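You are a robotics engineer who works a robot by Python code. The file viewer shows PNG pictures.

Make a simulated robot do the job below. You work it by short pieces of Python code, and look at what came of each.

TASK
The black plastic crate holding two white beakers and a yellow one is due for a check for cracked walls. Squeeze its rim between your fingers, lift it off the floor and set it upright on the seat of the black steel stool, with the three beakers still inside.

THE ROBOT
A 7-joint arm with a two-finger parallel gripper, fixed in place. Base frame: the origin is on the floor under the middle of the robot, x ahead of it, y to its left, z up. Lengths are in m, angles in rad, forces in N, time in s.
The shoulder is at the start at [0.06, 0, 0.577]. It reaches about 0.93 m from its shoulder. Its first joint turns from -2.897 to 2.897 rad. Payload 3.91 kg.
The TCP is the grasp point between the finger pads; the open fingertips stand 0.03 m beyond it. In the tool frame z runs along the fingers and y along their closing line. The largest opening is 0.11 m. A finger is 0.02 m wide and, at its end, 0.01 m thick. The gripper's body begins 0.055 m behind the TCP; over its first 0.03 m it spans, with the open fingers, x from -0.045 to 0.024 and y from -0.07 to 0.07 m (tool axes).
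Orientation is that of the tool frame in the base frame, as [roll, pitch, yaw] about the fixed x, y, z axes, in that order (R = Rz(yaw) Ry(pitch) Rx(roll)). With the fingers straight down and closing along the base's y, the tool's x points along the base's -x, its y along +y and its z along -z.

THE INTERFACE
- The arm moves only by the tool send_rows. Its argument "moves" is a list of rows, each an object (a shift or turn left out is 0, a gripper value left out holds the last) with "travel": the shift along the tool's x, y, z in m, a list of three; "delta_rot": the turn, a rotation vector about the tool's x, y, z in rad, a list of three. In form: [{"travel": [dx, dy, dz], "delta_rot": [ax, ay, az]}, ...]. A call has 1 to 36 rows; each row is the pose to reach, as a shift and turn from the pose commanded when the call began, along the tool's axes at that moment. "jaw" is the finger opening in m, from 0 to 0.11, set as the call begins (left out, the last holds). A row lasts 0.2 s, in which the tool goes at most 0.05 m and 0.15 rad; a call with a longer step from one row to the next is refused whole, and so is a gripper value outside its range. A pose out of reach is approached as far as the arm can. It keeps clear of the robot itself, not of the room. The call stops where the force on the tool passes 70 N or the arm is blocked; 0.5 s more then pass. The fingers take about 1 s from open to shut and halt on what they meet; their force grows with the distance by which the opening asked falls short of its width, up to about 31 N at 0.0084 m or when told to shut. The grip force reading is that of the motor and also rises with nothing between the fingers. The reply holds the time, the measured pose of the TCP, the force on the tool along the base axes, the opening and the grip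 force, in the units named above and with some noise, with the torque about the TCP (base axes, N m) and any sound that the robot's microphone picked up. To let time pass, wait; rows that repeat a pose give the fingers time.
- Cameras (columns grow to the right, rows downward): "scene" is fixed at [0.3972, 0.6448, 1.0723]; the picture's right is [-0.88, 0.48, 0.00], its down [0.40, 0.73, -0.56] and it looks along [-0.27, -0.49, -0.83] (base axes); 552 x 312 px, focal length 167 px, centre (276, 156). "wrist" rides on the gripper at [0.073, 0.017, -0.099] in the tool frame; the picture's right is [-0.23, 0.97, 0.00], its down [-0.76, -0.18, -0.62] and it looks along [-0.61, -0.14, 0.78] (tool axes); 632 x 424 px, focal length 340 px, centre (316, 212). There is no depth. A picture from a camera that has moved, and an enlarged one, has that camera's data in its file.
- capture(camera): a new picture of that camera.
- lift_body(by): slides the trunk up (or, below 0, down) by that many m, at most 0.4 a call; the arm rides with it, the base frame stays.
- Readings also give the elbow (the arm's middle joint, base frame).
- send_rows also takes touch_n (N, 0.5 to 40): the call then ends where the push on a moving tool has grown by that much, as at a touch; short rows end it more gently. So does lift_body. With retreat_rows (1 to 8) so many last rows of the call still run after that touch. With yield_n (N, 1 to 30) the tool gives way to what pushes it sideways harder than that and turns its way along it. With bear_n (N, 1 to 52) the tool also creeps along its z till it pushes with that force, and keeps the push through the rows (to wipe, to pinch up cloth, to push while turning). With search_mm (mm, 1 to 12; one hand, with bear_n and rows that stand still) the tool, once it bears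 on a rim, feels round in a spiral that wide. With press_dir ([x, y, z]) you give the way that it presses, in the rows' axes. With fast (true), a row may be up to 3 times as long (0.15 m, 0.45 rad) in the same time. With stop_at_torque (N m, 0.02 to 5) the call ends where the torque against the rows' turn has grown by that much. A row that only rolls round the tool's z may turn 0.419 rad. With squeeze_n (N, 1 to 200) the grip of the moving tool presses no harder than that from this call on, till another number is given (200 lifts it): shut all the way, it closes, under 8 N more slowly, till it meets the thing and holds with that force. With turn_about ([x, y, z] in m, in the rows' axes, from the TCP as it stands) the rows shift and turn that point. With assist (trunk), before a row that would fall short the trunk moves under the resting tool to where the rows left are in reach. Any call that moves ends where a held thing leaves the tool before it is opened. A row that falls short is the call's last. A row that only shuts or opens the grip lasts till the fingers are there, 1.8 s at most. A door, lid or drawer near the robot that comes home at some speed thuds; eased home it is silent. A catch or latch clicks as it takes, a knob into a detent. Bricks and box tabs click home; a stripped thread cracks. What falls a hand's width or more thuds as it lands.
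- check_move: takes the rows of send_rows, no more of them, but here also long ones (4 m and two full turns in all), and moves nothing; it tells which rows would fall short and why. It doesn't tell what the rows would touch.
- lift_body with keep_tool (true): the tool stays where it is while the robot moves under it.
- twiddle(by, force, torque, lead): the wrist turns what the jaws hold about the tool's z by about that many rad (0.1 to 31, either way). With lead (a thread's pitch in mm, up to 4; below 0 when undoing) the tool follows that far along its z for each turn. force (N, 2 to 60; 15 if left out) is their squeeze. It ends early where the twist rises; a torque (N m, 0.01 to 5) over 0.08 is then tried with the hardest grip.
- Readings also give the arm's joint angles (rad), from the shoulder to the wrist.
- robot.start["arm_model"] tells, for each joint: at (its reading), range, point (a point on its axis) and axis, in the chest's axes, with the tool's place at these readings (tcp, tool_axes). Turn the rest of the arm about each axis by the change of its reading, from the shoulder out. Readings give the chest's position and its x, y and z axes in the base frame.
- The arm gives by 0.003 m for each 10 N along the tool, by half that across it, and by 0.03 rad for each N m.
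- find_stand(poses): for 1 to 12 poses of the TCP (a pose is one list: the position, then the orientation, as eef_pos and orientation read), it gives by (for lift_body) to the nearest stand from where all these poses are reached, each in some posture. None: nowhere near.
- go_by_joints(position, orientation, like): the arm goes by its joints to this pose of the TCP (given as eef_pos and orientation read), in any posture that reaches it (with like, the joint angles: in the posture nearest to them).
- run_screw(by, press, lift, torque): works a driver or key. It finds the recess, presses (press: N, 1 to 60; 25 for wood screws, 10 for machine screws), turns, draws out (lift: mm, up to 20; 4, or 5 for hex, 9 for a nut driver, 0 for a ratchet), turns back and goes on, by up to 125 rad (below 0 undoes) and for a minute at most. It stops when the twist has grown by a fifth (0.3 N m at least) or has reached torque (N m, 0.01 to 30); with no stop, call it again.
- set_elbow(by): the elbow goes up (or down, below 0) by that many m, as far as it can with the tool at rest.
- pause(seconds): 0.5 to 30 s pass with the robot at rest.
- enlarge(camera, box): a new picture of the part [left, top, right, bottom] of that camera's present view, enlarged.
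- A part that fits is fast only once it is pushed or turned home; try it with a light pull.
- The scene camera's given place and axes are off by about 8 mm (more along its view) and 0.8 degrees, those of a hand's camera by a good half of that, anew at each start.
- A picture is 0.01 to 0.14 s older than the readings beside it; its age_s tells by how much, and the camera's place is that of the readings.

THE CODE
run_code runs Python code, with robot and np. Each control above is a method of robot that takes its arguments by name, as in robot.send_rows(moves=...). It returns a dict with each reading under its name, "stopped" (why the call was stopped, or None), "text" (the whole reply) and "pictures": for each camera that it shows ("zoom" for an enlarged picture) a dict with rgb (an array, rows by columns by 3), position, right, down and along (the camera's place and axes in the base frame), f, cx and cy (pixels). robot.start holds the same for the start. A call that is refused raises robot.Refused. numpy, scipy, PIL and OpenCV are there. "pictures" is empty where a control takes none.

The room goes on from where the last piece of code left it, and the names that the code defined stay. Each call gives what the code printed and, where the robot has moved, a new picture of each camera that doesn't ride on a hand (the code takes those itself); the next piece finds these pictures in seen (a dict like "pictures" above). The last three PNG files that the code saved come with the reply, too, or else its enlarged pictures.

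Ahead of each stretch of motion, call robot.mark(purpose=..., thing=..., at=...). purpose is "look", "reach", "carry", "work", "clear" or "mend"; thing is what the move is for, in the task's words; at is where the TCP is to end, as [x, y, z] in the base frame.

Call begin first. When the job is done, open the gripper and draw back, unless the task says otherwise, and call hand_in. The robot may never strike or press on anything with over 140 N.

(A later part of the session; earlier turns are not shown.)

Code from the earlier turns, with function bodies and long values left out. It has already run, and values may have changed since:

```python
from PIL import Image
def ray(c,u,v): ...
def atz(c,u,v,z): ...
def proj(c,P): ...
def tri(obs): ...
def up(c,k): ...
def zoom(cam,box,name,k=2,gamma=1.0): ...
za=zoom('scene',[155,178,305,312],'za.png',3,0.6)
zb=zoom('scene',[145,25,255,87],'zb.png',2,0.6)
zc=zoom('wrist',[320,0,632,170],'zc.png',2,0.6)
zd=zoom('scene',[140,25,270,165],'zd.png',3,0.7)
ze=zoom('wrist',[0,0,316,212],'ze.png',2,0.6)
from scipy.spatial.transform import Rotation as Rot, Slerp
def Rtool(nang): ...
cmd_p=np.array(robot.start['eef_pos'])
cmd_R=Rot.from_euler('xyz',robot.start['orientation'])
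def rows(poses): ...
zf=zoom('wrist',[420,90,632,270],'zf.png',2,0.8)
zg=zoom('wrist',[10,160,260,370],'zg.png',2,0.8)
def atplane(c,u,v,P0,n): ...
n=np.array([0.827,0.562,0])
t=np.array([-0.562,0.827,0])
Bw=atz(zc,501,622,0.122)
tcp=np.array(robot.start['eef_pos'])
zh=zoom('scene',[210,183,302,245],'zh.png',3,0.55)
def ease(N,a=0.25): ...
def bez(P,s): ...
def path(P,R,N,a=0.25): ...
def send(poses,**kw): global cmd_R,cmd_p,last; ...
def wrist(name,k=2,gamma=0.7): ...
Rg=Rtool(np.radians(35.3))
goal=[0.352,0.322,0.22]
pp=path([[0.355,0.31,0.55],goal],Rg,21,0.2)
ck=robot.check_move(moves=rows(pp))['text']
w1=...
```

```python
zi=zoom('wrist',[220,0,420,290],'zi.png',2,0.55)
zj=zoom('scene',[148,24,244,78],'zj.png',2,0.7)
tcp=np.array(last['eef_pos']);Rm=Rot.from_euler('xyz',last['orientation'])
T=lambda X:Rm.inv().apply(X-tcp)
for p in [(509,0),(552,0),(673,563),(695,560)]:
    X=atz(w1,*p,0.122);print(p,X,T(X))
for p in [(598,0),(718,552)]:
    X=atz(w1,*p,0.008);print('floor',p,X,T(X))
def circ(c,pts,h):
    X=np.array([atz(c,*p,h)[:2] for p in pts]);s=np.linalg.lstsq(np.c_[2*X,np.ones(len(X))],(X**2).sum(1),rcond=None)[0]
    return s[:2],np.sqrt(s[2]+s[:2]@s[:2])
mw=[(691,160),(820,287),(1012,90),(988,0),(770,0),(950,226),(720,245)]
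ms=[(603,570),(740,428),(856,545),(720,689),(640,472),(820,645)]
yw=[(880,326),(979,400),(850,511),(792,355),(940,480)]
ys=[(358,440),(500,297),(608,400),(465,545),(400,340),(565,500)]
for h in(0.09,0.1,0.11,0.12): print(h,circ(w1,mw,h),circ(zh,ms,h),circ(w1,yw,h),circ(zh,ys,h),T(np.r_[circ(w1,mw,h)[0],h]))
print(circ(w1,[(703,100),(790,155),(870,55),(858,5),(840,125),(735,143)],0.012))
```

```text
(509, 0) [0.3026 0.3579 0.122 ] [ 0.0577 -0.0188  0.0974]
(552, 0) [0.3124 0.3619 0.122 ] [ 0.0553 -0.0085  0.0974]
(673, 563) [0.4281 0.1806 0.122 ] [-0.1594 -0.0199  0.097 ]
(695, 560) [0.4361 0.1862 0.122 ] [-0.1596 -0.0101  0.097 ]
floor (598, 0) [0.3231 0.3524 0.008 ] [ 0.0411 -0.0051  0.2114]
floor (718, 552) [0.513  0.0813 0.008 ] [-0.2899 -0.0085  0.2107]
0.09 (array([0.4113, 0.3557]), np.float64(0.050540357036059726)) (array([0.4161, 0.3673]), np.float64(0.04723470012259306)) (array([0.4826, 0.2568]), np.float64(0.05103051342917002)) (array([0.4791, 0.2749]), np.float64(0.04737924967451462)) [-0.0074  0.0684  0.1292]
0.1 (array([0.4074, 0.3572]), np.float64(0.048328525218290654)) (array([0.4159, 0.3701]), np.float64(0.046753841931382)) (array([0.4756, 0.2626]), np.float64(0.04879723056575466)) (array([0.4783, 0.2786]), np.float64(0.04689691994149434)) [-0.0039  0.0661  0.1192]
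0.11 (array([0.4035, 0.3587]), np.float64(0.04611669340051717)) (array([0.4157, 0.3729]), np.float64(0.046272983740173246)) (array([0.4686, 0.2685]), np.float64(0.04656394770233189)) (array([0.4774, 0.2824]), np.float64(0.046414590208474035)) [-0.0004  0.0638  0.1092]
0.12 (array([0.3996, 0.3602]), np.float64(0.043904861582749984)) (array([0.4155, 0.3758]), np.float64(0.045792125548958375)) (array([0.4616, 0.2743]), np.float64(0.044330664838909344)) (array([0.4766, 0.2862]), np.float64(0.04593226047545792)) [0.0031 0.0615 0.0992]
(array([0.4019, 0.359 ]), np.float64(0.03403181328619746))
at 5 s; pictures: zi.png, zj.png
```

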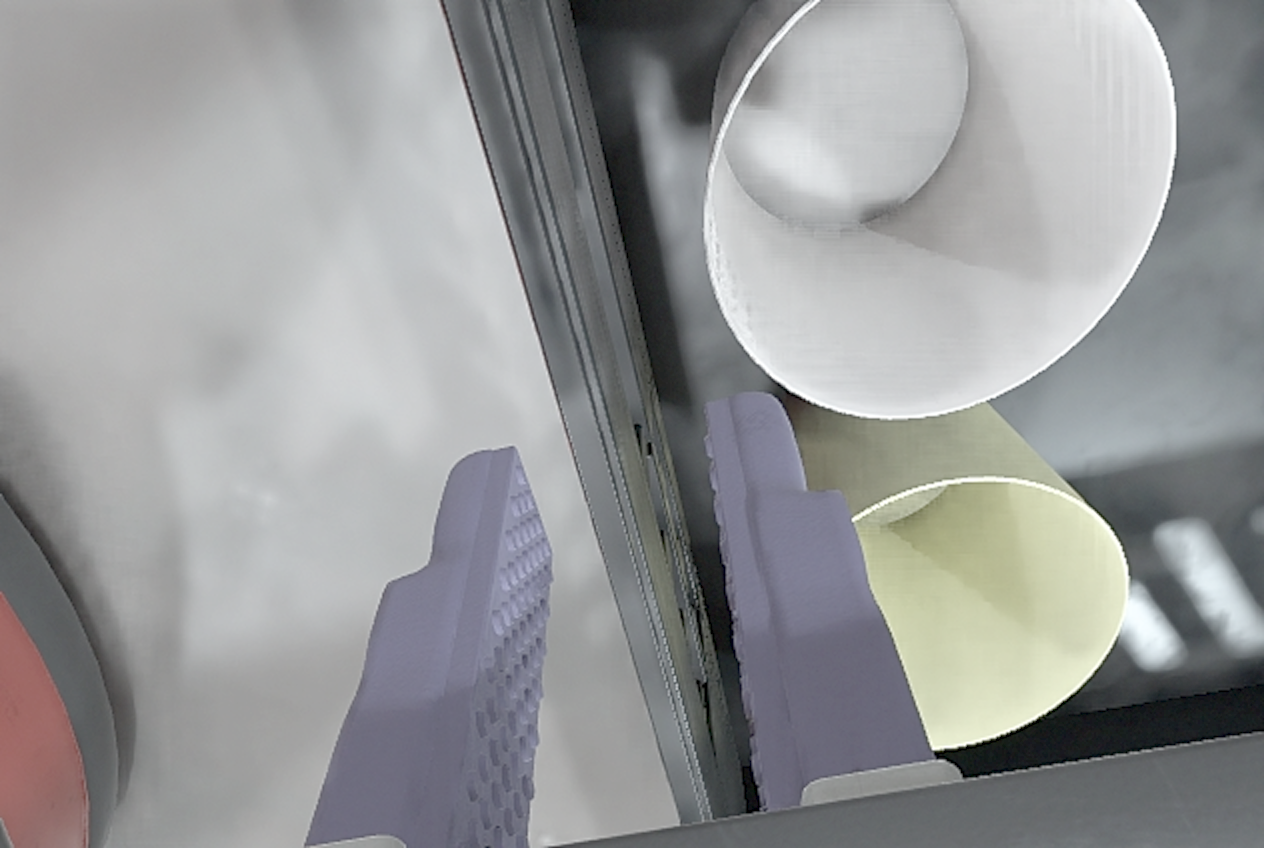

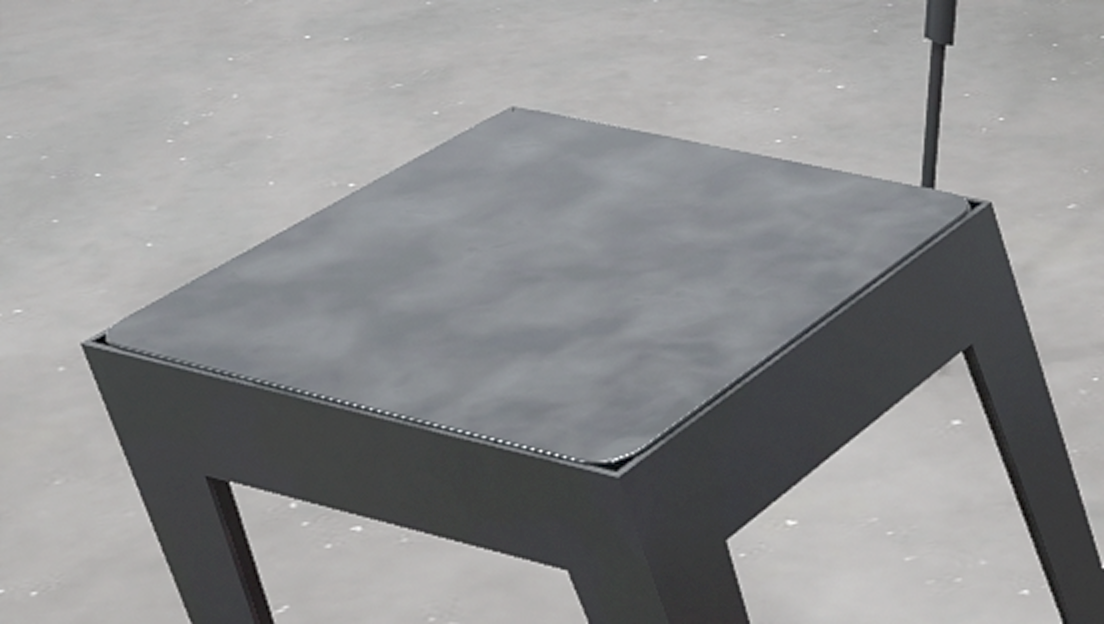

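```python
from scipy.optimize import least_squares
R0=Rot.from_euler('xyz',robot.start['orientation']);tcp0=np.array(robot.start['eef_pos']);R1=Rm;tcp1=tcp
def adj(c,dp,dr):
    d=dict(c);R=Rot.from_rotvec(dr);d['position']=c['position']+dp
    for k in('right','down','along'): d[k]=R.apply(c[k])
    return d
def lined(c,uv,P,Q):
    p,d=ray(c,*uv);nn=np.cross(P-p,Q-p);nn/=np.linalg.norm(nn);return d@nn
def pointd(c,uv,P):
    p,d=ray(c,*uv);e=(P-p)/np.linalg.norm(P-p);return list(e-d)
def res(x,show=False):
    S=lambda c:adj(c,x[0:3],x[3:6]); W=lambda c,R:adj(c,R.apply(x[6:9]),R.apply(x[9:12]))
    mx,my,ya,L,Wd,H,th=x[12:19];n=np.array([np.cos(ya),np.sin(ya),0]);t=np.array([-n[1],n[0],0]);M=np.array([mx,my,0])
    C=lambda a,b,z:M+t*a+n*b+[0,0,z]
    r=[]
    r+=pointd(S(zh),(255,36),C(-L/2,0,H))+pointd(S(zh),(1494,686),C(L/2,0,H))+pointd(S(za),(369,537),C(-L/2,Wd,H))
    r+=[lined(S(za),(907,935),C(-L/2,Wd,H),C(L/2,Wd,H)),lined(S(za),(1088,935),C(L/2,0,H),C(L/2,Wd,H))]
    r+=pointd(S(zh),(340,192),C(-L/2+th,th,.008))+pointd(S(za),(484,546),C(-L/2+th,Wd-th,.008))+pointd(S(zh),(1431,790),C(L/2-th,th,.008))
    r+=pointd(W(zc,R0),(58,185),C(-L/2,0,H))+pointd(W(zc,R0),(501,622),C(-L/2,Wd,H))+pointd(W(zc,R0),(46,130),C(-L/2,0,0))+pointd(W(zc,R0),(447,515),C(-L/2+th,Wd-th,.008))
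    r+=[lined(W(zc,R0),(1264,12),C(-L/2,Wd,H),C(L/2,Wd,H)),lined(W(zc,R0),(1047,0),C(-L/2,Wd-th,.008),C(L/2,Wd-th,.008))]
    c=W(w1,R1)
    r+=[lined(c,p,C(-1,0,H),C(1,0,H)) for p in[(509,0),(673,563)]]+[lined(c,p,C(-1,th,H),C(1,th,H)) for p in[(549,0),(694,560)]]+[lined(c,p,C(-1,th,.008),C(1,th,.008)) for p in[(598,0),(718,552)]]
    hb,rb=x[23:25]
    for ctr,pw,ps in((x[19:21],mw,ms),(x[21:23],yw,ys)):
        r+=[(np.linalg.norm(atz(c,*p,hb)[:2]-ctr)-rb)/0.3 for p in pw]+[(np.linalg.norm(atz(S(zh),*p,hb)[:2]-ctr)-rb)/1.0 for p in ps]
    r+=[(np.linalg.norm(atz(W(zc,R0),*p,hb)[:2]-x[21:23])-rb)/0.9 for p in[(345,126),(448,15),(272,45),(420,90)]]
    # stool
    sx,sy,sa,sh,st,sb=x[25:31];a=np.array([np.cos(sa),np.sin(sa),0]);b=np.array([-a[1],a[0],0])
    K=lambda i,j,w,z:np.array([sx,sy,z])+(a*i+b*j)*w/2
    for (i,j),p in {(1,1):(81,344),(-1,1):(620,477),(-1,-1):(992,203),(1,-1):(513,106)}.items(): r+=pointd(S(zj),p,K(i,j,st,sh))
    r+=pointd(S(zd),(721,769),K(1,1,sb,0))+pointd(S(zd),(1018,881),K(-1,1,sb,0))+pointd(W(ze,R0),(565,490),K(1,1,sb,0))
    r+=[lined(S(zd),(1167,590),K(-1,-1,sb,0),K(-1,-1,st,sh)),lined(W(ze,R0),(0,827),K(1,1,sb,0),K(1,1,st,sh))]
    r+=[lined(W(ze,R0),p,K(-1,1,sb,0),K(-1,1,st,sh)) for p in[(0,186),(628,0)]]
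    r=list(np.array(r)/0.002)
    # fingers
    for cc,p,y in((zf,(409,117),.055),(zf,(880,735),.055),(zg,(762,52),-.055),(zg,(455,635),-.055)):
        r.append(lined(W(cc,R0),p,tcp0+R0.apply([.01,y*.99,0]),tcp0+R0.apply([.01,y*.99,.03]))/0.008)
    r+=list(x[0:3]/0.008)+list(x[3:6]/0.012)+list(x[6:9]/0.004)+list(x[9:12]/0.007)
    return np.array(r)
x0=np.r_[np.zeros(12),0.34,0.31,0.61,0.53,0.41,0.14,0.009,0.403,0.359,0.468,0.268,0.11,0.046,0.3,-0.45,-0.9,0.65,0.29,0.42]
sol=least_squares(res,x0);X=sol.x
sd=np.sqrt(np.diag(np.linalg.inv(sol.jac.T@sol.jac)))
print(X[:12]);print(X[12:19],sd[12:19],np.degrees(X[14]));print(X[19:25]);print(X[25:],sd[25:],np.degrees(X[27]));print(sol.fun.round(1))
print(T(np.array([X[12],X[13],X[17]])),T(np.array([X[19],X[20],X[23]])))
```

```text
[-0.0044 -0.0055 -0.001  -0.0081  0.012   0.0114 -0.0003  0.0006  0.0001
 -0.0048  0.0057  0.0049]
[0.3396 0.3167 0.6111 0.5322 0.4024 0.1508 0.0081] [0.0009 0.0015 0.0051 0.0026 0.0019 0.0027 0.0004] 35.01182010195387
[0.4033 0.3604 0.4667 0.2709 0.1118 0.0458]
[ 0.2981 -0.4693 -0.8905  0.6558  0.2991  0.4288] [0.0037 0.0045 0.0067 0.0034 0.0026 0.0029] -51.0212704195436
[ 0.4 -0.6  0.4 -0.8  0.8  0.1  0.3 -0.6  0.3  0.9  0.2 -0.5  0.9 -0.5
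  0.5  0.   0.2 -0.2 -2.   0.2 -1.1 -0.2 -0.2  0.5 -0.1  0.3 -1.1  0.4
 -0.2  0.3 -0.4  0.  -0.5  0.2 -0.6 -0.  -0.2 -0.3  1.3 -0.7 -0.6 -0.1
 -0.2  1.4 -1.6 -1.6  1.  -0.   0.4  0.2 -0.2  0.6  0.4  0.6 -1.3 -1.6
  0.2  2.8 -0.2  0.8  0.9 -0.2  0.5  0.1 -0.4 -0.4  0.7 -0.1 -0.2 -0.
  0.1 -0.   0.1 -0.1  0.1 -0.1  0.1  0.3 -0.  -0.  -0.3  0.  -0.1 -0.4
  0.1 -0.  -0.  -0.1  0.1 -0.3  0.1  0.1  0.2  0.6 -0.3 -0.3  0.5 -0.6
 -0.7 -0.1 -0.7  1.   0.9 -0.1  0.2  0.  -0.7  0.8  0.7]
[ 0.0028 -0.0127  0.0685] [0.0011 0.0646 0.1074]
at 5 s; pictures: none, as the robot has not moved
```

```python
S=lambda c:adj(c,X[0:3],X[3:6]); W=lambda c,R:adj(c,R.apply(X[6:9]),R.apply(X[9:12]))
n=np.array([np.cos(X[14]),np.sin(X[14]),0]);t=np.array([-n[1],n[0],0]);M=np.array([X[12],X[13],0]);L,Wd,H,th=X[15:19]
for nm,p in dict(slot_top=(850,283),slot_bot_out=(815,263),slot_bot_in=(811,258),slotend1=(764,355),slotend2=(941,210),floor=(775,243),rimin=(880,298),seam=(1150,30),seamlow=(790,245),lowwin=(1030,45)).items():
    Q=atplane(W(zc,R0),*p,M+(Wd-th)*n,n);print(nm,Q[2].round(4),((Q-M)@t).round(4))
for nm,p in dict(top1=(729,335),top2=(961,458),bot2=(964,490),bot1=(737,367)).items():
    Q=atplane(S(zh),*p,M+th*n,n);print(nm,Q[2].round(4),((Q-M)@t).round(4))
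zk=zoom('scene',[205,170,297,222],'zk.png',3,0.6)
for nm,P in dict(tipin=tcp+Rm.apply([0,0.018,0.03]),tipout=tcp+Rm.apply([0,-0.018,0.03])).items(): print(nm,proj(S(zk),P),proj(zk,P))
```

```text
slot_top 0.1119 -0.0007
slot_bot_out 0.0689 -0.0009
slot_bot_in 0.0612 0.0003
slotend1 0.1132 -0.0562
slotend2 0.1132 0.053
floor 0.0179 -0.0025
rimin 0.1444 0.0003
seam 0.1064 0.1704
seamlow 0.0323 0.0007
lowwin 0.036 0.1486
top1 0.1139 -0.0441
top2 0.1139 0.0577
bot2 0.07 0.0566
bot1 0.0728 -0.0464
tipin [847.4552 679.8465] [864.782  620.9548]
tipout [909.7742 572.779 ] [924.8556 514.8483]
at 5 s; pictures: zk.png
```

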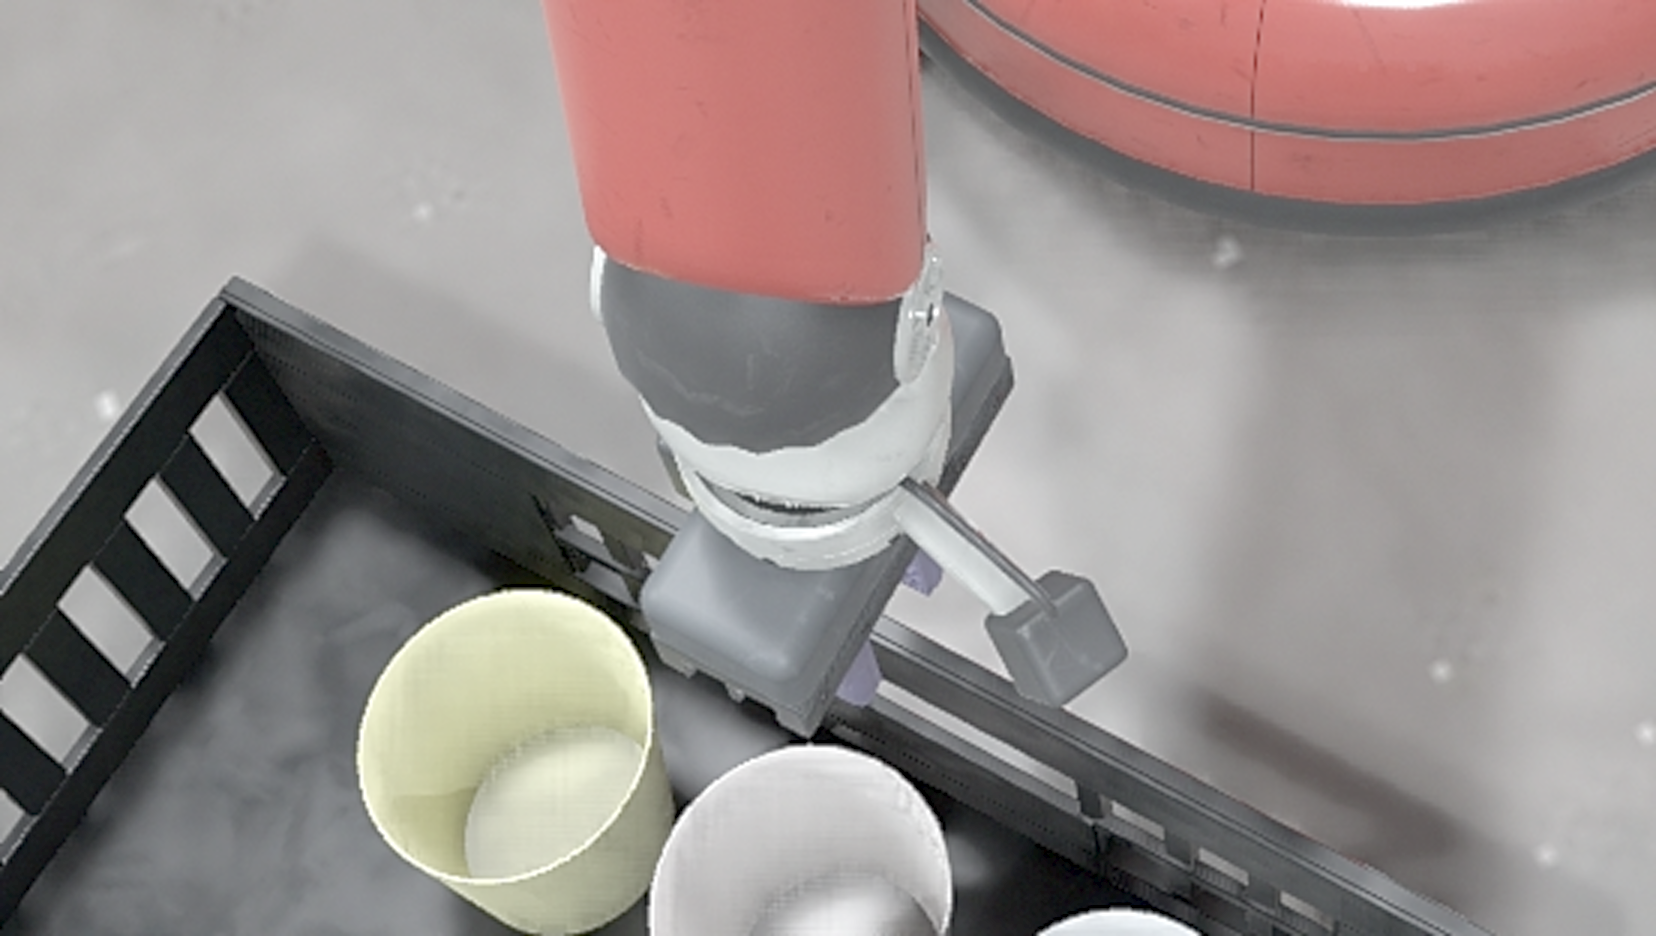

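```python
Rg=Rtool(X[14])
g=M+n*(th/2-0.0007)-t*0.0005+[0,0,0.107]
top=g.copy();top[2]=0.19
pp=[(cmd_p*0.65+top*0.35+[0,0,0.003],Rg),(cmd_p*0.15+top*0.85+[0,0,0.008],Rg),(top,Rg)]+[(np.r_[g[:2],z],Rg) for z in np.linspace(0.19,0.107,7)[1:]]
ck=robot.check_move(moves=rows(pp))['text'];print(ck,g)
if 'every row' in ck:
    robot.mark(purpose='reach',thing='rim of the black plastic crate',at=g.tolist())
    send(pp,jaw=0.022,touch_n=5)
    w2=wrist('w2.png')
    zl=zoom('scene',[155,150,320,312],'zl.png',2,0.6)
```

```text
every row is in reach [0.3426 0.3182 0.107 ]
clock: 10.4
eef_pos: [0.3426, 0.3178, 0.1065]
orientation: [-3.139, -0.002, 2.182]
wrist_force: [0.0, 0.0, -0.3]
moment: [-0.02, 0.02, -0.04]
grip_width: 0.0218
grip_force: 0.0
joint angles: [-0.838, 1.257, 0.005, 1.831, -0.021, 0.054, 1.82]
elbow: [0.3101, 0.2735, 0.6585]
joints allow a turn about the tool's z of: [2.443, -6.109]
trunk travel left (down, up): [-0.132, 0.058]
chest position: [0.0009, 0.0016, 0.578]
chest axes: [[1.0, 0.0, -0.0019], [0.0, 1.0, -0.0036], [0.0019, 0.0036, 1.0]]
at 10 s; pictures: scene, w2.png, zl.png
```

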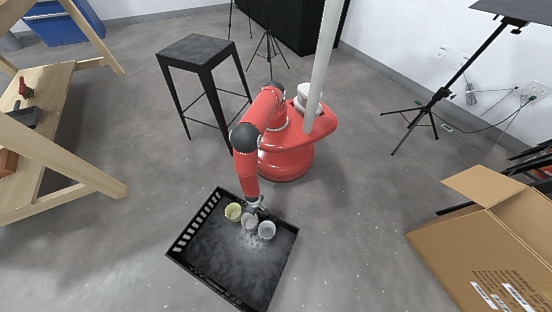

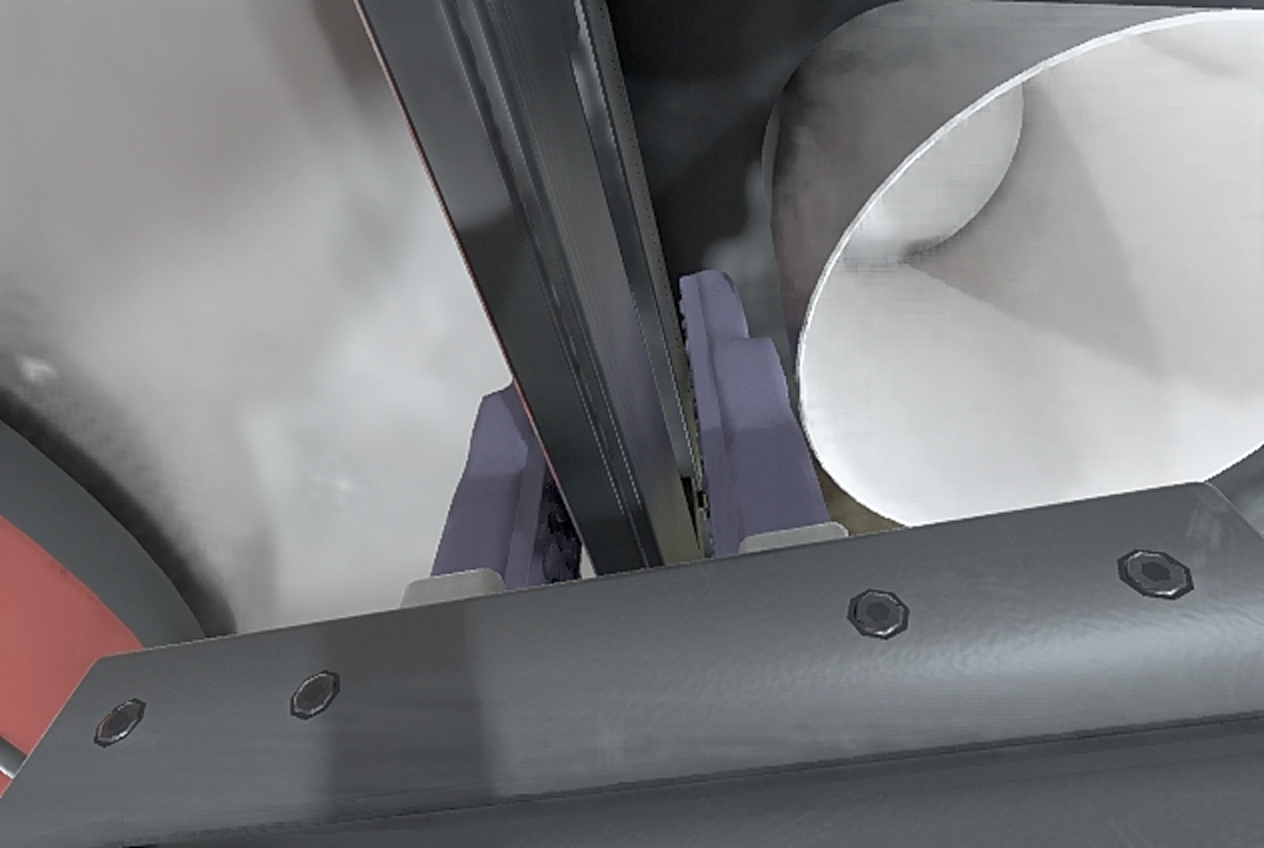

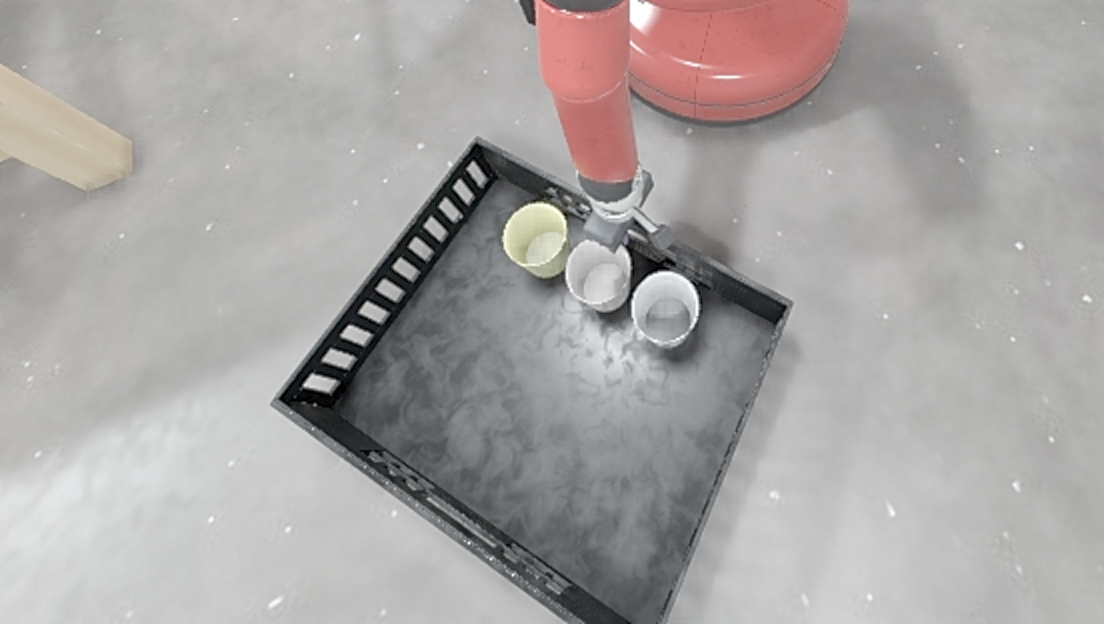

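```python
tcp2=np.array(last['eef_pos']);R2=Rot.from_euler('xyz',last['orientation'])
for h in(0.14,0.145,0.15,0.155,0.16):
    print(h,[((atz(W(w2,R2),*p,h)-M)@n).round(4) for p in[(355,0),(595,576),(660,566),(475,0)]],[((atz(W(w1,R1),*p,h)-M)@n).round(4) for p in[(509,0),(673,563),(552,0)]])
```

```text
0.14 [np.float64(-0.0028), np.float64(-0.0029), np.float64(0.0072), np.float64(0.007)] [np.float64(-0.0021), np.float64(-0.0019), np.float64(0.0073)]
0.145 [np.float64(-0.0009), np.float64(-0.0011), np.float64(0.0082), np.float64(0.0081)] [np.float64(-0.0012), np.float64(-0.001), np.float64(0.0079)]
0.15 [np.float64(0.0009), np.float64(0.0008), np.float64(0.0093), np.float64(0.0092)] [np.float64(-0.0004), np.float64(-0.0002), np.float64(0.0085)]
0.155 [np.float64(0.0027), np.float64(0.0026), np.float64(0.0104), np.float64(0.0103)] [np.float64(0.0005), np.float64(0.0007), np.float64(0.0091)]
0.16 [np.float64(0.0045), np.float64(0.0044), np.float64(0.0115), np.float64(0.0114)] [np.float64(0.0014), np.float64(0.0016), np.float64(0.0097)]
at 10 s; pictures: none, as the robot has not moved
```

```python
robot.mark(purpose='reach',thing='rim of the black plastic crate',at=g.tolist())
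send([(g,Rg)]*2,jaw=0.0)
if last['grip_width']>0.003:
    up1=g+[0,0,0.05]
    robot.mark(purpose='carry',thing='black plastic crate with three beakers',at=up1.tolist())
    send(path([up1],Rg,9,0.35))
    w3=wrist('w3.png')
    zm=zoom('scene',[155,150,320,312],'zm.png',2,0.6)
```

```text
clock: 11.2
eef_pos: [0.3429, 0.318, 0.1066]
orientation: [-3.141, -0.006, 2.182]
wrist_force: [1.8, 1.8, -0.4]
mean force: [0.63, 0.45, -0.12]
moment: [0.11, 0.27, -0.03]
grip_width: 0.0059
grip_force: 31.6
joint angles: [-0.833, 1.255, 0.009, 1.833, -0.023, 0.049, 1.819]
elbow: [0.3045, 0.2735, 0.6579]
joints allow a turn about the tool's z of: [2.443, -6.109]
trunk travel left (down, up): [-0.132, 0.058]
chest position: [0.0009, 0.0016, 0.578]
chest axes: [[1.0, 0.0, -0.002], [0.0, 1.0, -0.0037], [0.002, 0.0037, 1.0]]
clock: 14.2
eef_pos: [0.3425, 0.3205, 0.1577]
orientation: [-3.138, 0.002, 2.182]
wrist_force: [1.0, 0.0, -11.7]
moment: [-1.26, 1.82, 0.02]
grip_width: 0.0062
grip_force: 31.1
joint angles: [-0.845, 1.121, 0.003, 1.925, -0.005, 0.094, 1.808]
elbow: [0.2946, 0.2631, 0.7083]
joints allow a turn about the tool's z of: [2.443, -5.934]
trunk travel left (down, up): [-0.132, 0.058]
chest position: [0.0016, 0.0021, 0.5773]
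chest axes: [[1.0, 0.0, -0.003], [0.0, 1.0, -0.0046], [0.003, 0.0046, 1.0]]
at 14 s; pictures: scene, w3.png, zm.png
```

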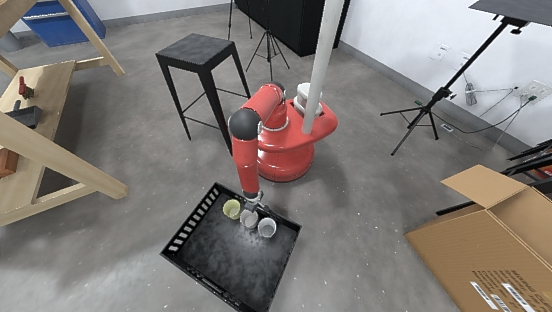

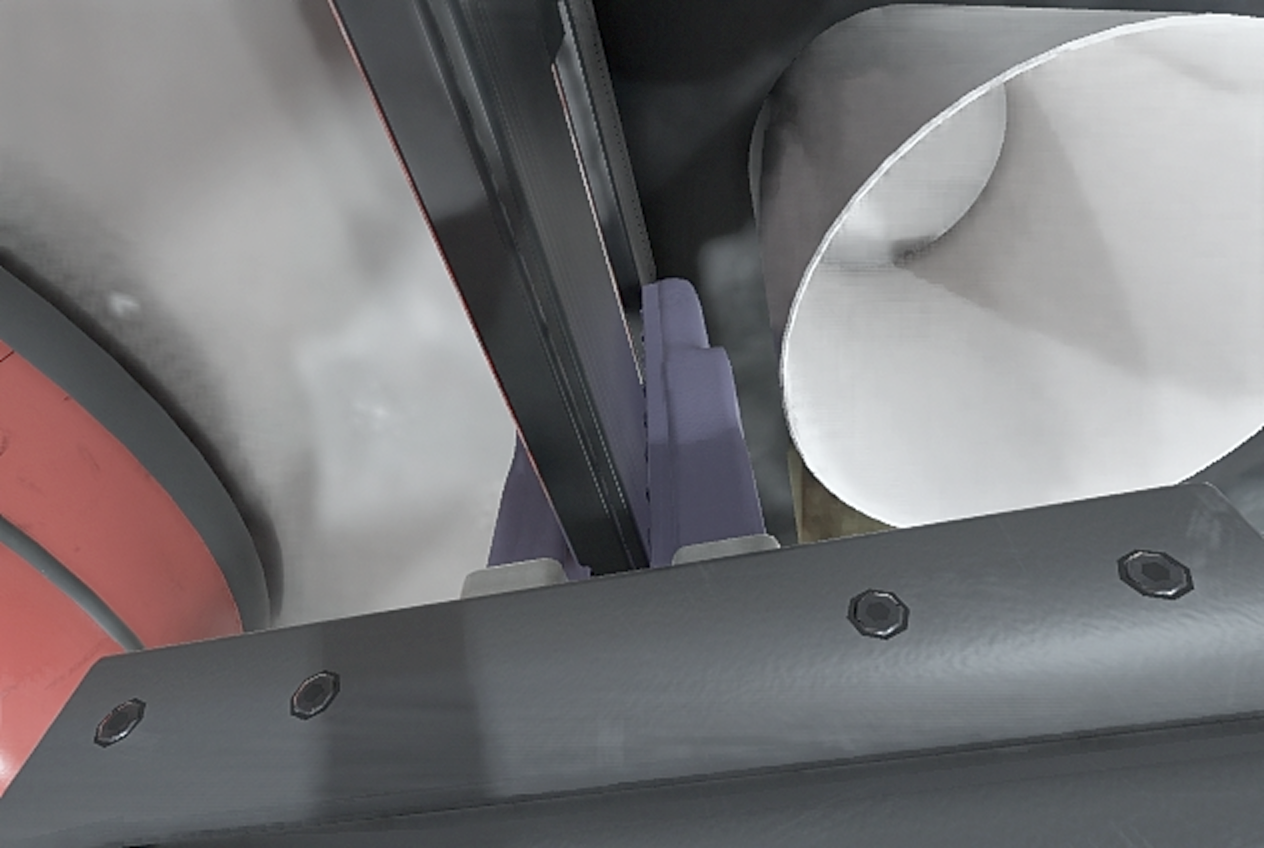

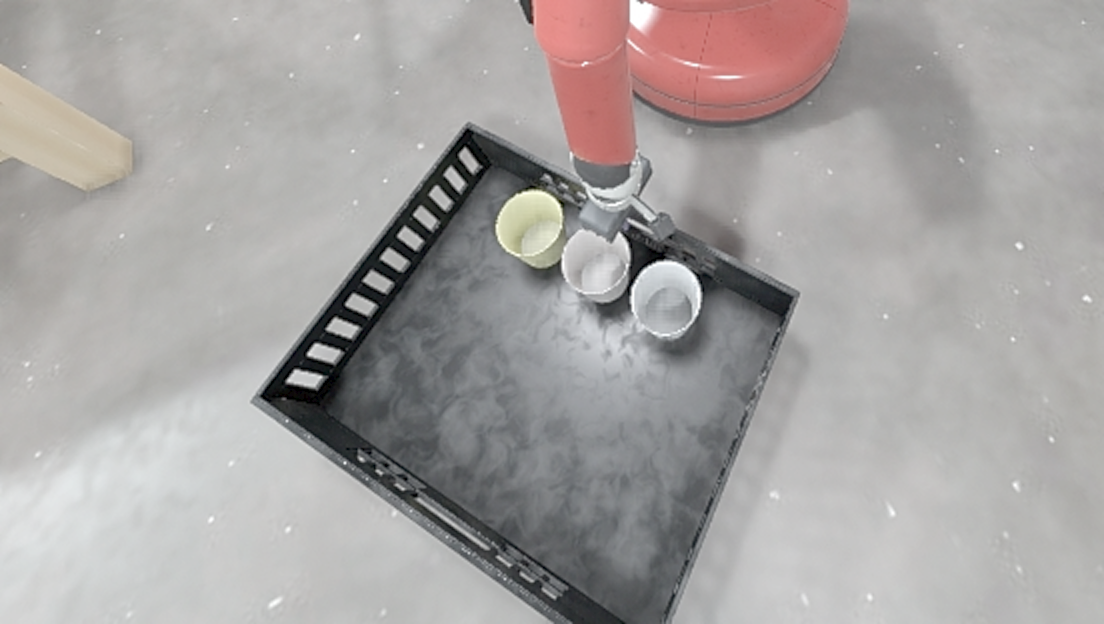

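```python
Hc=0.148
def crate_pts_tool():
    return {k:Rg.inv().apply(M+t*a+n*b+[0,0,z]-np.array([g[0],g[1],0.1066])) for k,(a,b,z) in dict(A=(-L/2,0,H),B=(-L/2,Wd,H),C=(L/2,0,H),D=(L/2,Wd,H),a=(-L/2,0,0),b=(-L/2,Wd,0),c=(L/2,0,0),d=(L/2,Wd,0)).items()}
CP=crate_pts_tool()
def fit_tilt(c,obs,r):
    p=np.array(r['eef_pos']);R=Rot.from_euler('xyz',r['orientation'])
    f=lambda x:np.concatenate([proj(c,p+(R*Rot.from_rotvec(x[:3])).apply(CP[k]+[0,0,0.03+x[3]])+R.apply([0,0,-0.03]))-uv for k,uv in obs.items()])
    s=least_squares(f,np.zeros(4));return s.x,s.fun.round(1)
print(fit_tilt(S(zl),dict(A=(477,137),B=(271,404),C=(793,302)),dict(eef_pos=tcp2,orientation=R2.as_euler('xyz'))))
print(fit_tilt(S(zm),dict(A=(468,123),B=(251,401),C=(800,293)),last))
seat=np.array([X[25],X[26],X[28]]);sa=X[27];ns=np.array([np.cos(sa),np.sin(sa),0]);ts=np.array([-ns[1],ns[0],0])
place=seat-0.193*ns+[0,0,0.1066];print(place)
def cyl(p): return np.hypot(p[0]-0.06,p[1]),np.arctan2(p[1],p[0]-0.06)
r0,a0=cyl(cmd_p);r1,a1=cyl(place)
ss=lambda u:(lambda v:v*v*(3-2*v))(np.clip(u,0,1))
# control polygon in (swing share, z, r)
from scipy.interpolate import BSpline
ctrl=np.array([[0,cmd_p[2],r0],[0,0.35,r0],[0.02,0.62,0.38],[0.10,0.85,0.31],[0.45,0.85,0.29],[0.75,0.85,0.31],[0.97,0.845,r1],[1,0.812,r1]])
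k=3;kn=np.r_[[0]*k,np.linspace(0,1,len(ctrl)-k+1),[1]*k];sp=BSpline(kn,ctrl,k)
def pose(u):
    s,z,r=sp(u);a=a0+(a1-a0)*s
    return np.array([0.06+r*np.cos(a),r*np.sin(a),z]),Rtool(X[14]+(sa-X[14])*s)
U=np.linspace(0,1,600);PP=np.array([pose(u)[0] for u in U]);LL=np.r_[0,np.cumsum(np.linalg.norm(np.diff(PP,axis=0),axis=1))]
carry=[pose(u) for u in np.interp(ease(36,0.17)*LL[-1],LL,U)]
gr=np.array([CP['a']+(CP['c']-CP['a'])*i+(CP['b']-CP['a'])*j for i in np.linspace(0,1,25) for j in np.linspace(0,1,20)])
prev=(cmd_p,cmd_R)
for p,R in carry:
    Q=p+R.apply(gr);q=Q-seat;hw=np.interp(Q[:,2],[0,seat[2]],[0.215,0.15])
    d=np.sqrt(np.maximum(abs(q@ns)-hw,0)**2+np.maximum(abs(q@ts)-hw,0)**2+np.maximum(q[:,2],0)**2).min()
    print(p.round(3),round(np.linalg.norm(p-prev[0]),3),round((prev[1].inv()*R).magnitude(),3),'stool',round(d,3),'xmax',Q[:,0].max().round(3));prev=(p,R)
print(robot.check_move(moves=rows(carry))['text'])
```

```text
(array([-0.0042,  0.0021, -0.0016,  0.0044]), array([-0.3,  0.3,  0. , -0.1,  1.3,  0.6]))
(array([ 0.016 ,  0.0422,  0.0035, -0.0056]), array([-0. ,  0.1,  0.1, -0.2,  1.5,  0.3]))
[ 0.1767 -0.3193  0.7624]
[0.343 0.318 0.162] 0.005 0.0 stool 0.318 xmax 0.822
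[0.343 0.318 0.177] 0.015 0.0 stool 0.32 xmax 0.822
[0.342 0.318 0.201] 0.024 0.0 stool 0.323 xmax 0.822
[0.342 0.317 0.232] 0.031 0.001 stool 0.326 xmax 0.821
[0.342 0.316 0.268] 0.036 0.001 stool 0.329 xmax 0.821
[0.341 0.313 0.307] 0.039 0.002 stool 0.331 xmax 0.82
[0.34  0.31  0.347] 0.04 0.002 stool 0.332 xmax 0.819
[0.338 0.306 0.387] 0.04 0.003 stool 0.332 xmax 0.818
[0.337 0.301 0.426] 0.04 0.004 stool 0.331 xmax 0.816
[0.335 0.295 0.465] 0.04 0.005 stool 0.329 xmax 0.815
[0.333 0.288 0.504] 0.04 0.006 stool 0.326 xmax 0.813
[0.331 0.28  0.543] 0.04 0.007 stool 0.321 xmax 0.81
[0.329 0.271 0.582] 0.04 0.009 stool 0.315 xmax 0.808
[0.327 0.261 0.62 ] 0.04 0.011 stool 0.308 xmax 0.806
[0.325 0.25  0.659] 0.04 0.013 stool 0.299 xmax 0.804
[0.323 0.237 0.696] 0.04 0.017 stool 0.288 xmax 0.802
[0.323 0.222 0.733] 0.04 0.024 stool 0.274 xmax 0.801
[0.325 0.203 0.768] 0.04 0.034 stool 0.255 xmax 0.801
[0.329 0.179 0.799] 0.04 0.049 stool 0.228 xmax 0.802
[0.336 0.148 0.823] 0.04 0.069 stool 0.198 xmax 0.803
[0.345 0.112 0.838] 0.04 0.085 stool 0.165 xmax 0.8
[0.352 0.074 0.846] 0.04 0.093 stool 0.133 xmax 0.792
[0.356 0.035 0.849] 0.04 0.096 stool 0.105 xmax 0.776
[ 0.357 -0.005  0.85 ] 0.04 0.097 stool 0.089 xmax 0.76
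[ 0.354 -0.045  0.85 ] 0.04 0.097 stool 0.088 xmax 0.78
[ 0.347 -0.084  0.85 ] 0.04 0.097 stool 0.088 xmax 0.793
[ 0.336 -0.122  0.85 ] 0.04 0.096 stool 0.087 xmax 0.797
[ 0.322 -0.159  0.849] 0.04 0.094 stool 0.087 xmax 0.793
[ 0.304 -0.195  0.849] 0.04 0.093 stool 0.087 xmax 0.782
[ 0.282 -0.228  0.848] 0.04 0.091 stool 0.086 xmax 0.762
[ 0.257 -0.258  0.846] 0.039 0.087 stool 0.084 xmax 0.736
[ 0.232 -0.283  0.842] 0.036 0.079 stool 0.08 xmax 0.705
[ 0.208 -0.302  0.835] 0.031 0.065 stool 0.073 xmax 0.675
[ 0.189 -0.313  0.826] 0.024 0.046 stool 0.063 xmax 0.652
[ 0.179 -0.318  0.816] 0.015 0.024 stool 0.054 xmax 0.639
[ 0.177 -0.319  0.812] 0.005 0.006 stool 0.05 xmax 0.635
every row is in reach
at 14 s; pictures: scene
```

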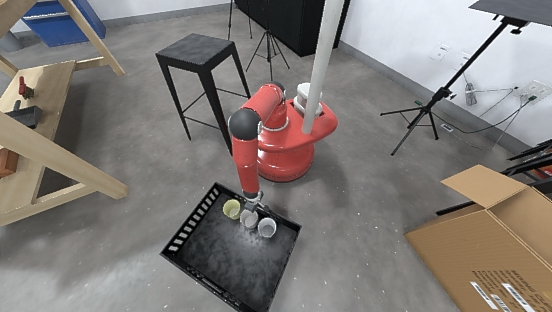

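```python
robot.mark(purpose='carry',thing='black plastic crate with three beakers',at=place.tolist())
send(carry)
w4=wrist('w4.png')
zn=zoom('scene',[115,0,285,96],'zn.png',3,0.65)
```

```text
clock: 23.5
eef_pos: [0.1768, -0.3221, 0.8108]
orientation: [-3.139, 0.004, 0.68]
wrist_force: [-0.2, -0.4, -11.4]
moment: [1.63, 1.46, -0.05]
grip_width: 0.0062
grip_force: 30.9
joint angles: [0.028, -0.216, -0.967, 1.6, -0.183, 1.665, 1.459]
elbow: [-0.0034, -0.029, 0.9478]
joints allow a turn about the tool's z of: [1.571, -5.061]
trunk travel left (down, up): [-0.132, 0.058]
chest position: [0.0009, -0.0016, 0.576]
chest axes: [[1.0, 0.0, -0.0004], [0.0, 1.0, 0.0013], [0.0004, -0.0013, 1.0]]
at 23 s; pictures: scene, w4.png, zn.png
```

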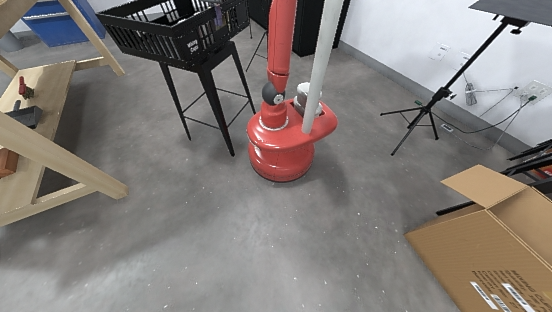

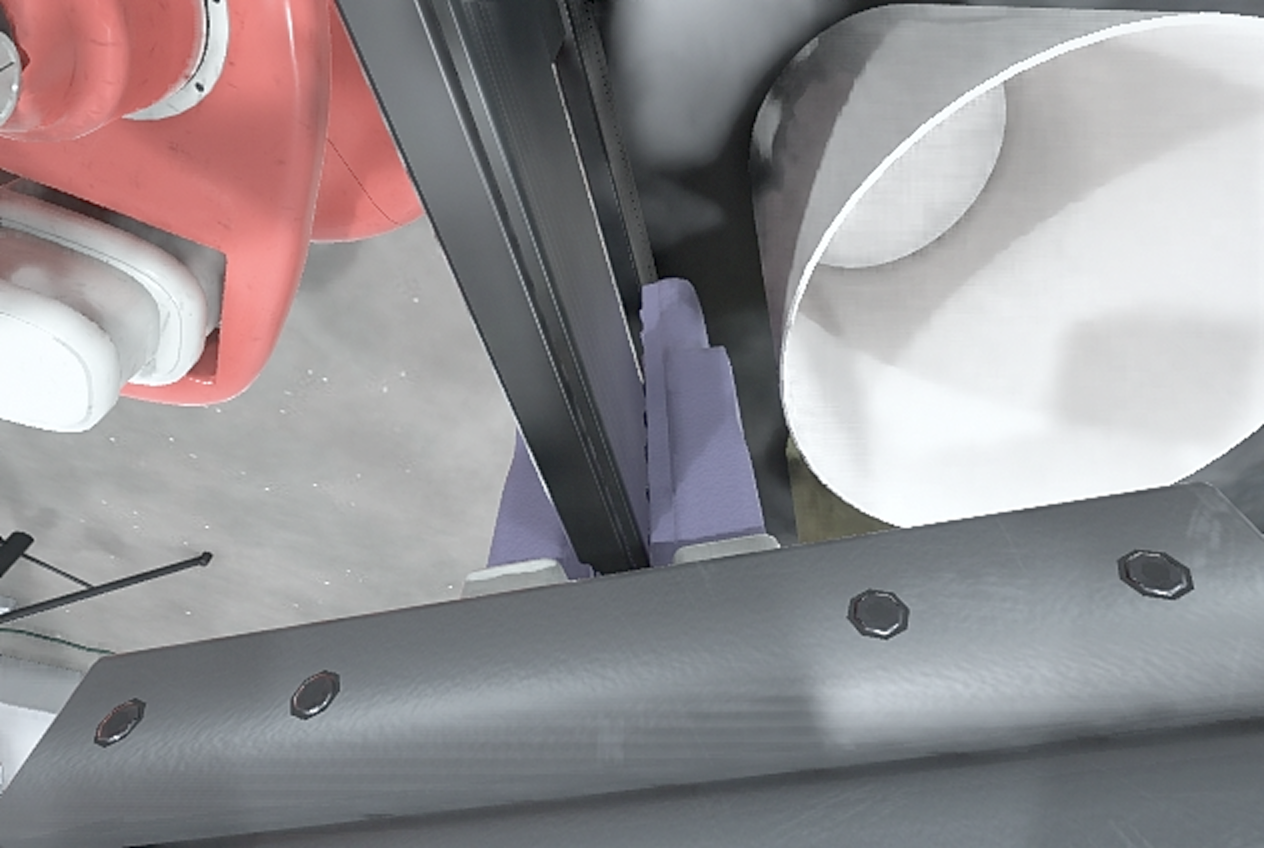

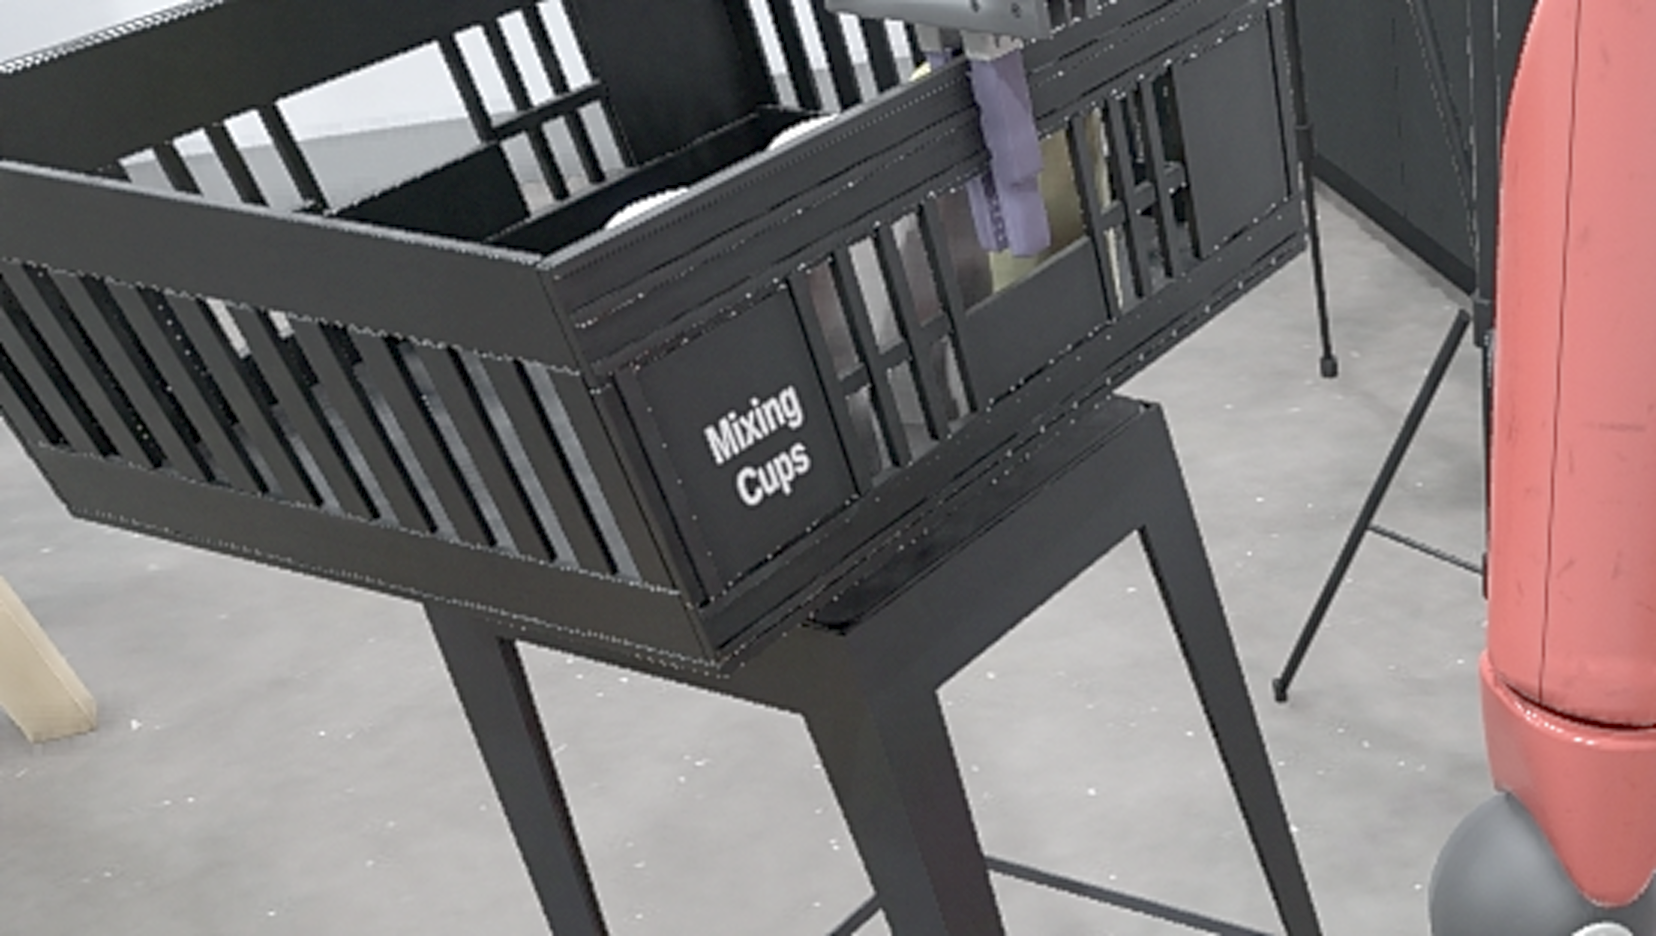

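```python
p4=np.array(last['eef_pos']);R4=Rot.from_euler('xyz',last['orientation'])
for k,v in CP.items(): print(k,proj(S(zn),p4+R4.apply(v)).round(0),proj(zn,p4+R4.apply(v)).round(0))
print('tip',proj(S(zn),p4+R4.apply([0.01,-0.003,0.028])),proj(zn,p4+R4.apply([0.01,-0.003,0.028])))
print('seat',[proj(S(zn),seat+(ns*i+ts*j)*0.1495).round(0) for i,j in((-1,1),(-1,-1),(1,1))])
print(fit_tilt(S(zn),dict(C=(545,268),c=(727,677),d=(75,519),a=(1304,250)),last))
```

```text
A [1276.  -98.] [1253. -137.]
B [ 668. -169.] [ 639. -202.]
C [548. 247.] [531. 222.]
D [-217.  100.] [-243.   83.]
a [1312.  248.] [1294.  215.]
b [771. 156.] [748. 129.]
c [727. 670.] [717. 648.]
d [ 61. 499.] [ 44. 484.]
tip [1015.1054  246.1662] [997.0064 216.2693]
seat [array([847., 637.]), array([1161.,  404.]), array([391., 523.])]
(array([ 0.007 , -0.0056,  0.0029,  0.0031]), array([ 7.8, -5.8,  5.7,  3.3,  1.1, -5.2, 11.5,  1.1]))
at 23 s; pictures: none, as the robot has not moved
```

```python
zs=[0.809]+list(np.arange(0.805,0.7749,-0.005))+list(np.arange(0.772,0.741,-0.002))
pp=[(np.r_[place[:2],z],cmd_R) for z in zs]
robot.mark(purpose='carry',thing='black plastic crate onto the seat of the black steel stool',at=place.tolist())
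send(pp,touch_n=9)
w5=wrist('w5.png')
zo=zoom('scene',[95,0,275,102],'zo.png',3,0.65)
```

```text
clock: 26.8
eef_pos: [0.1753, -0.32, 0.7677]
orientation: [3.135, -0.007, 0.678]
wrist_force: [0.4, 0.6, -8.7]
moment: [1.88, 1.13, 0.01]
grip_width: 0.0061
grip_force: 30.8
joint angles: [0.056, -0.251, -0.941, 1.749, -0.197, 1.538, 1.485]
elbow: [-0.0134, -0.0244, 0.9452]
joints allow a turn about the tool's z of: [1.571, -5.236]
trunk travel left (down, up): [-0.132, 0.058]
chest position: [0.0008, -0.0015, 0.5759]
chest axes: [[1.0, 0.0, -0.0002], [0.0, 1.0, 0.0011], [0.0002, -0.0011, 1.0]]
stopped in row 14: the force on the tool changed by as much as was asked; the commanded pose now lies on the row's line, as far along as the tool got
at 27 s; pictures: scene, w5.png, zo.png
```

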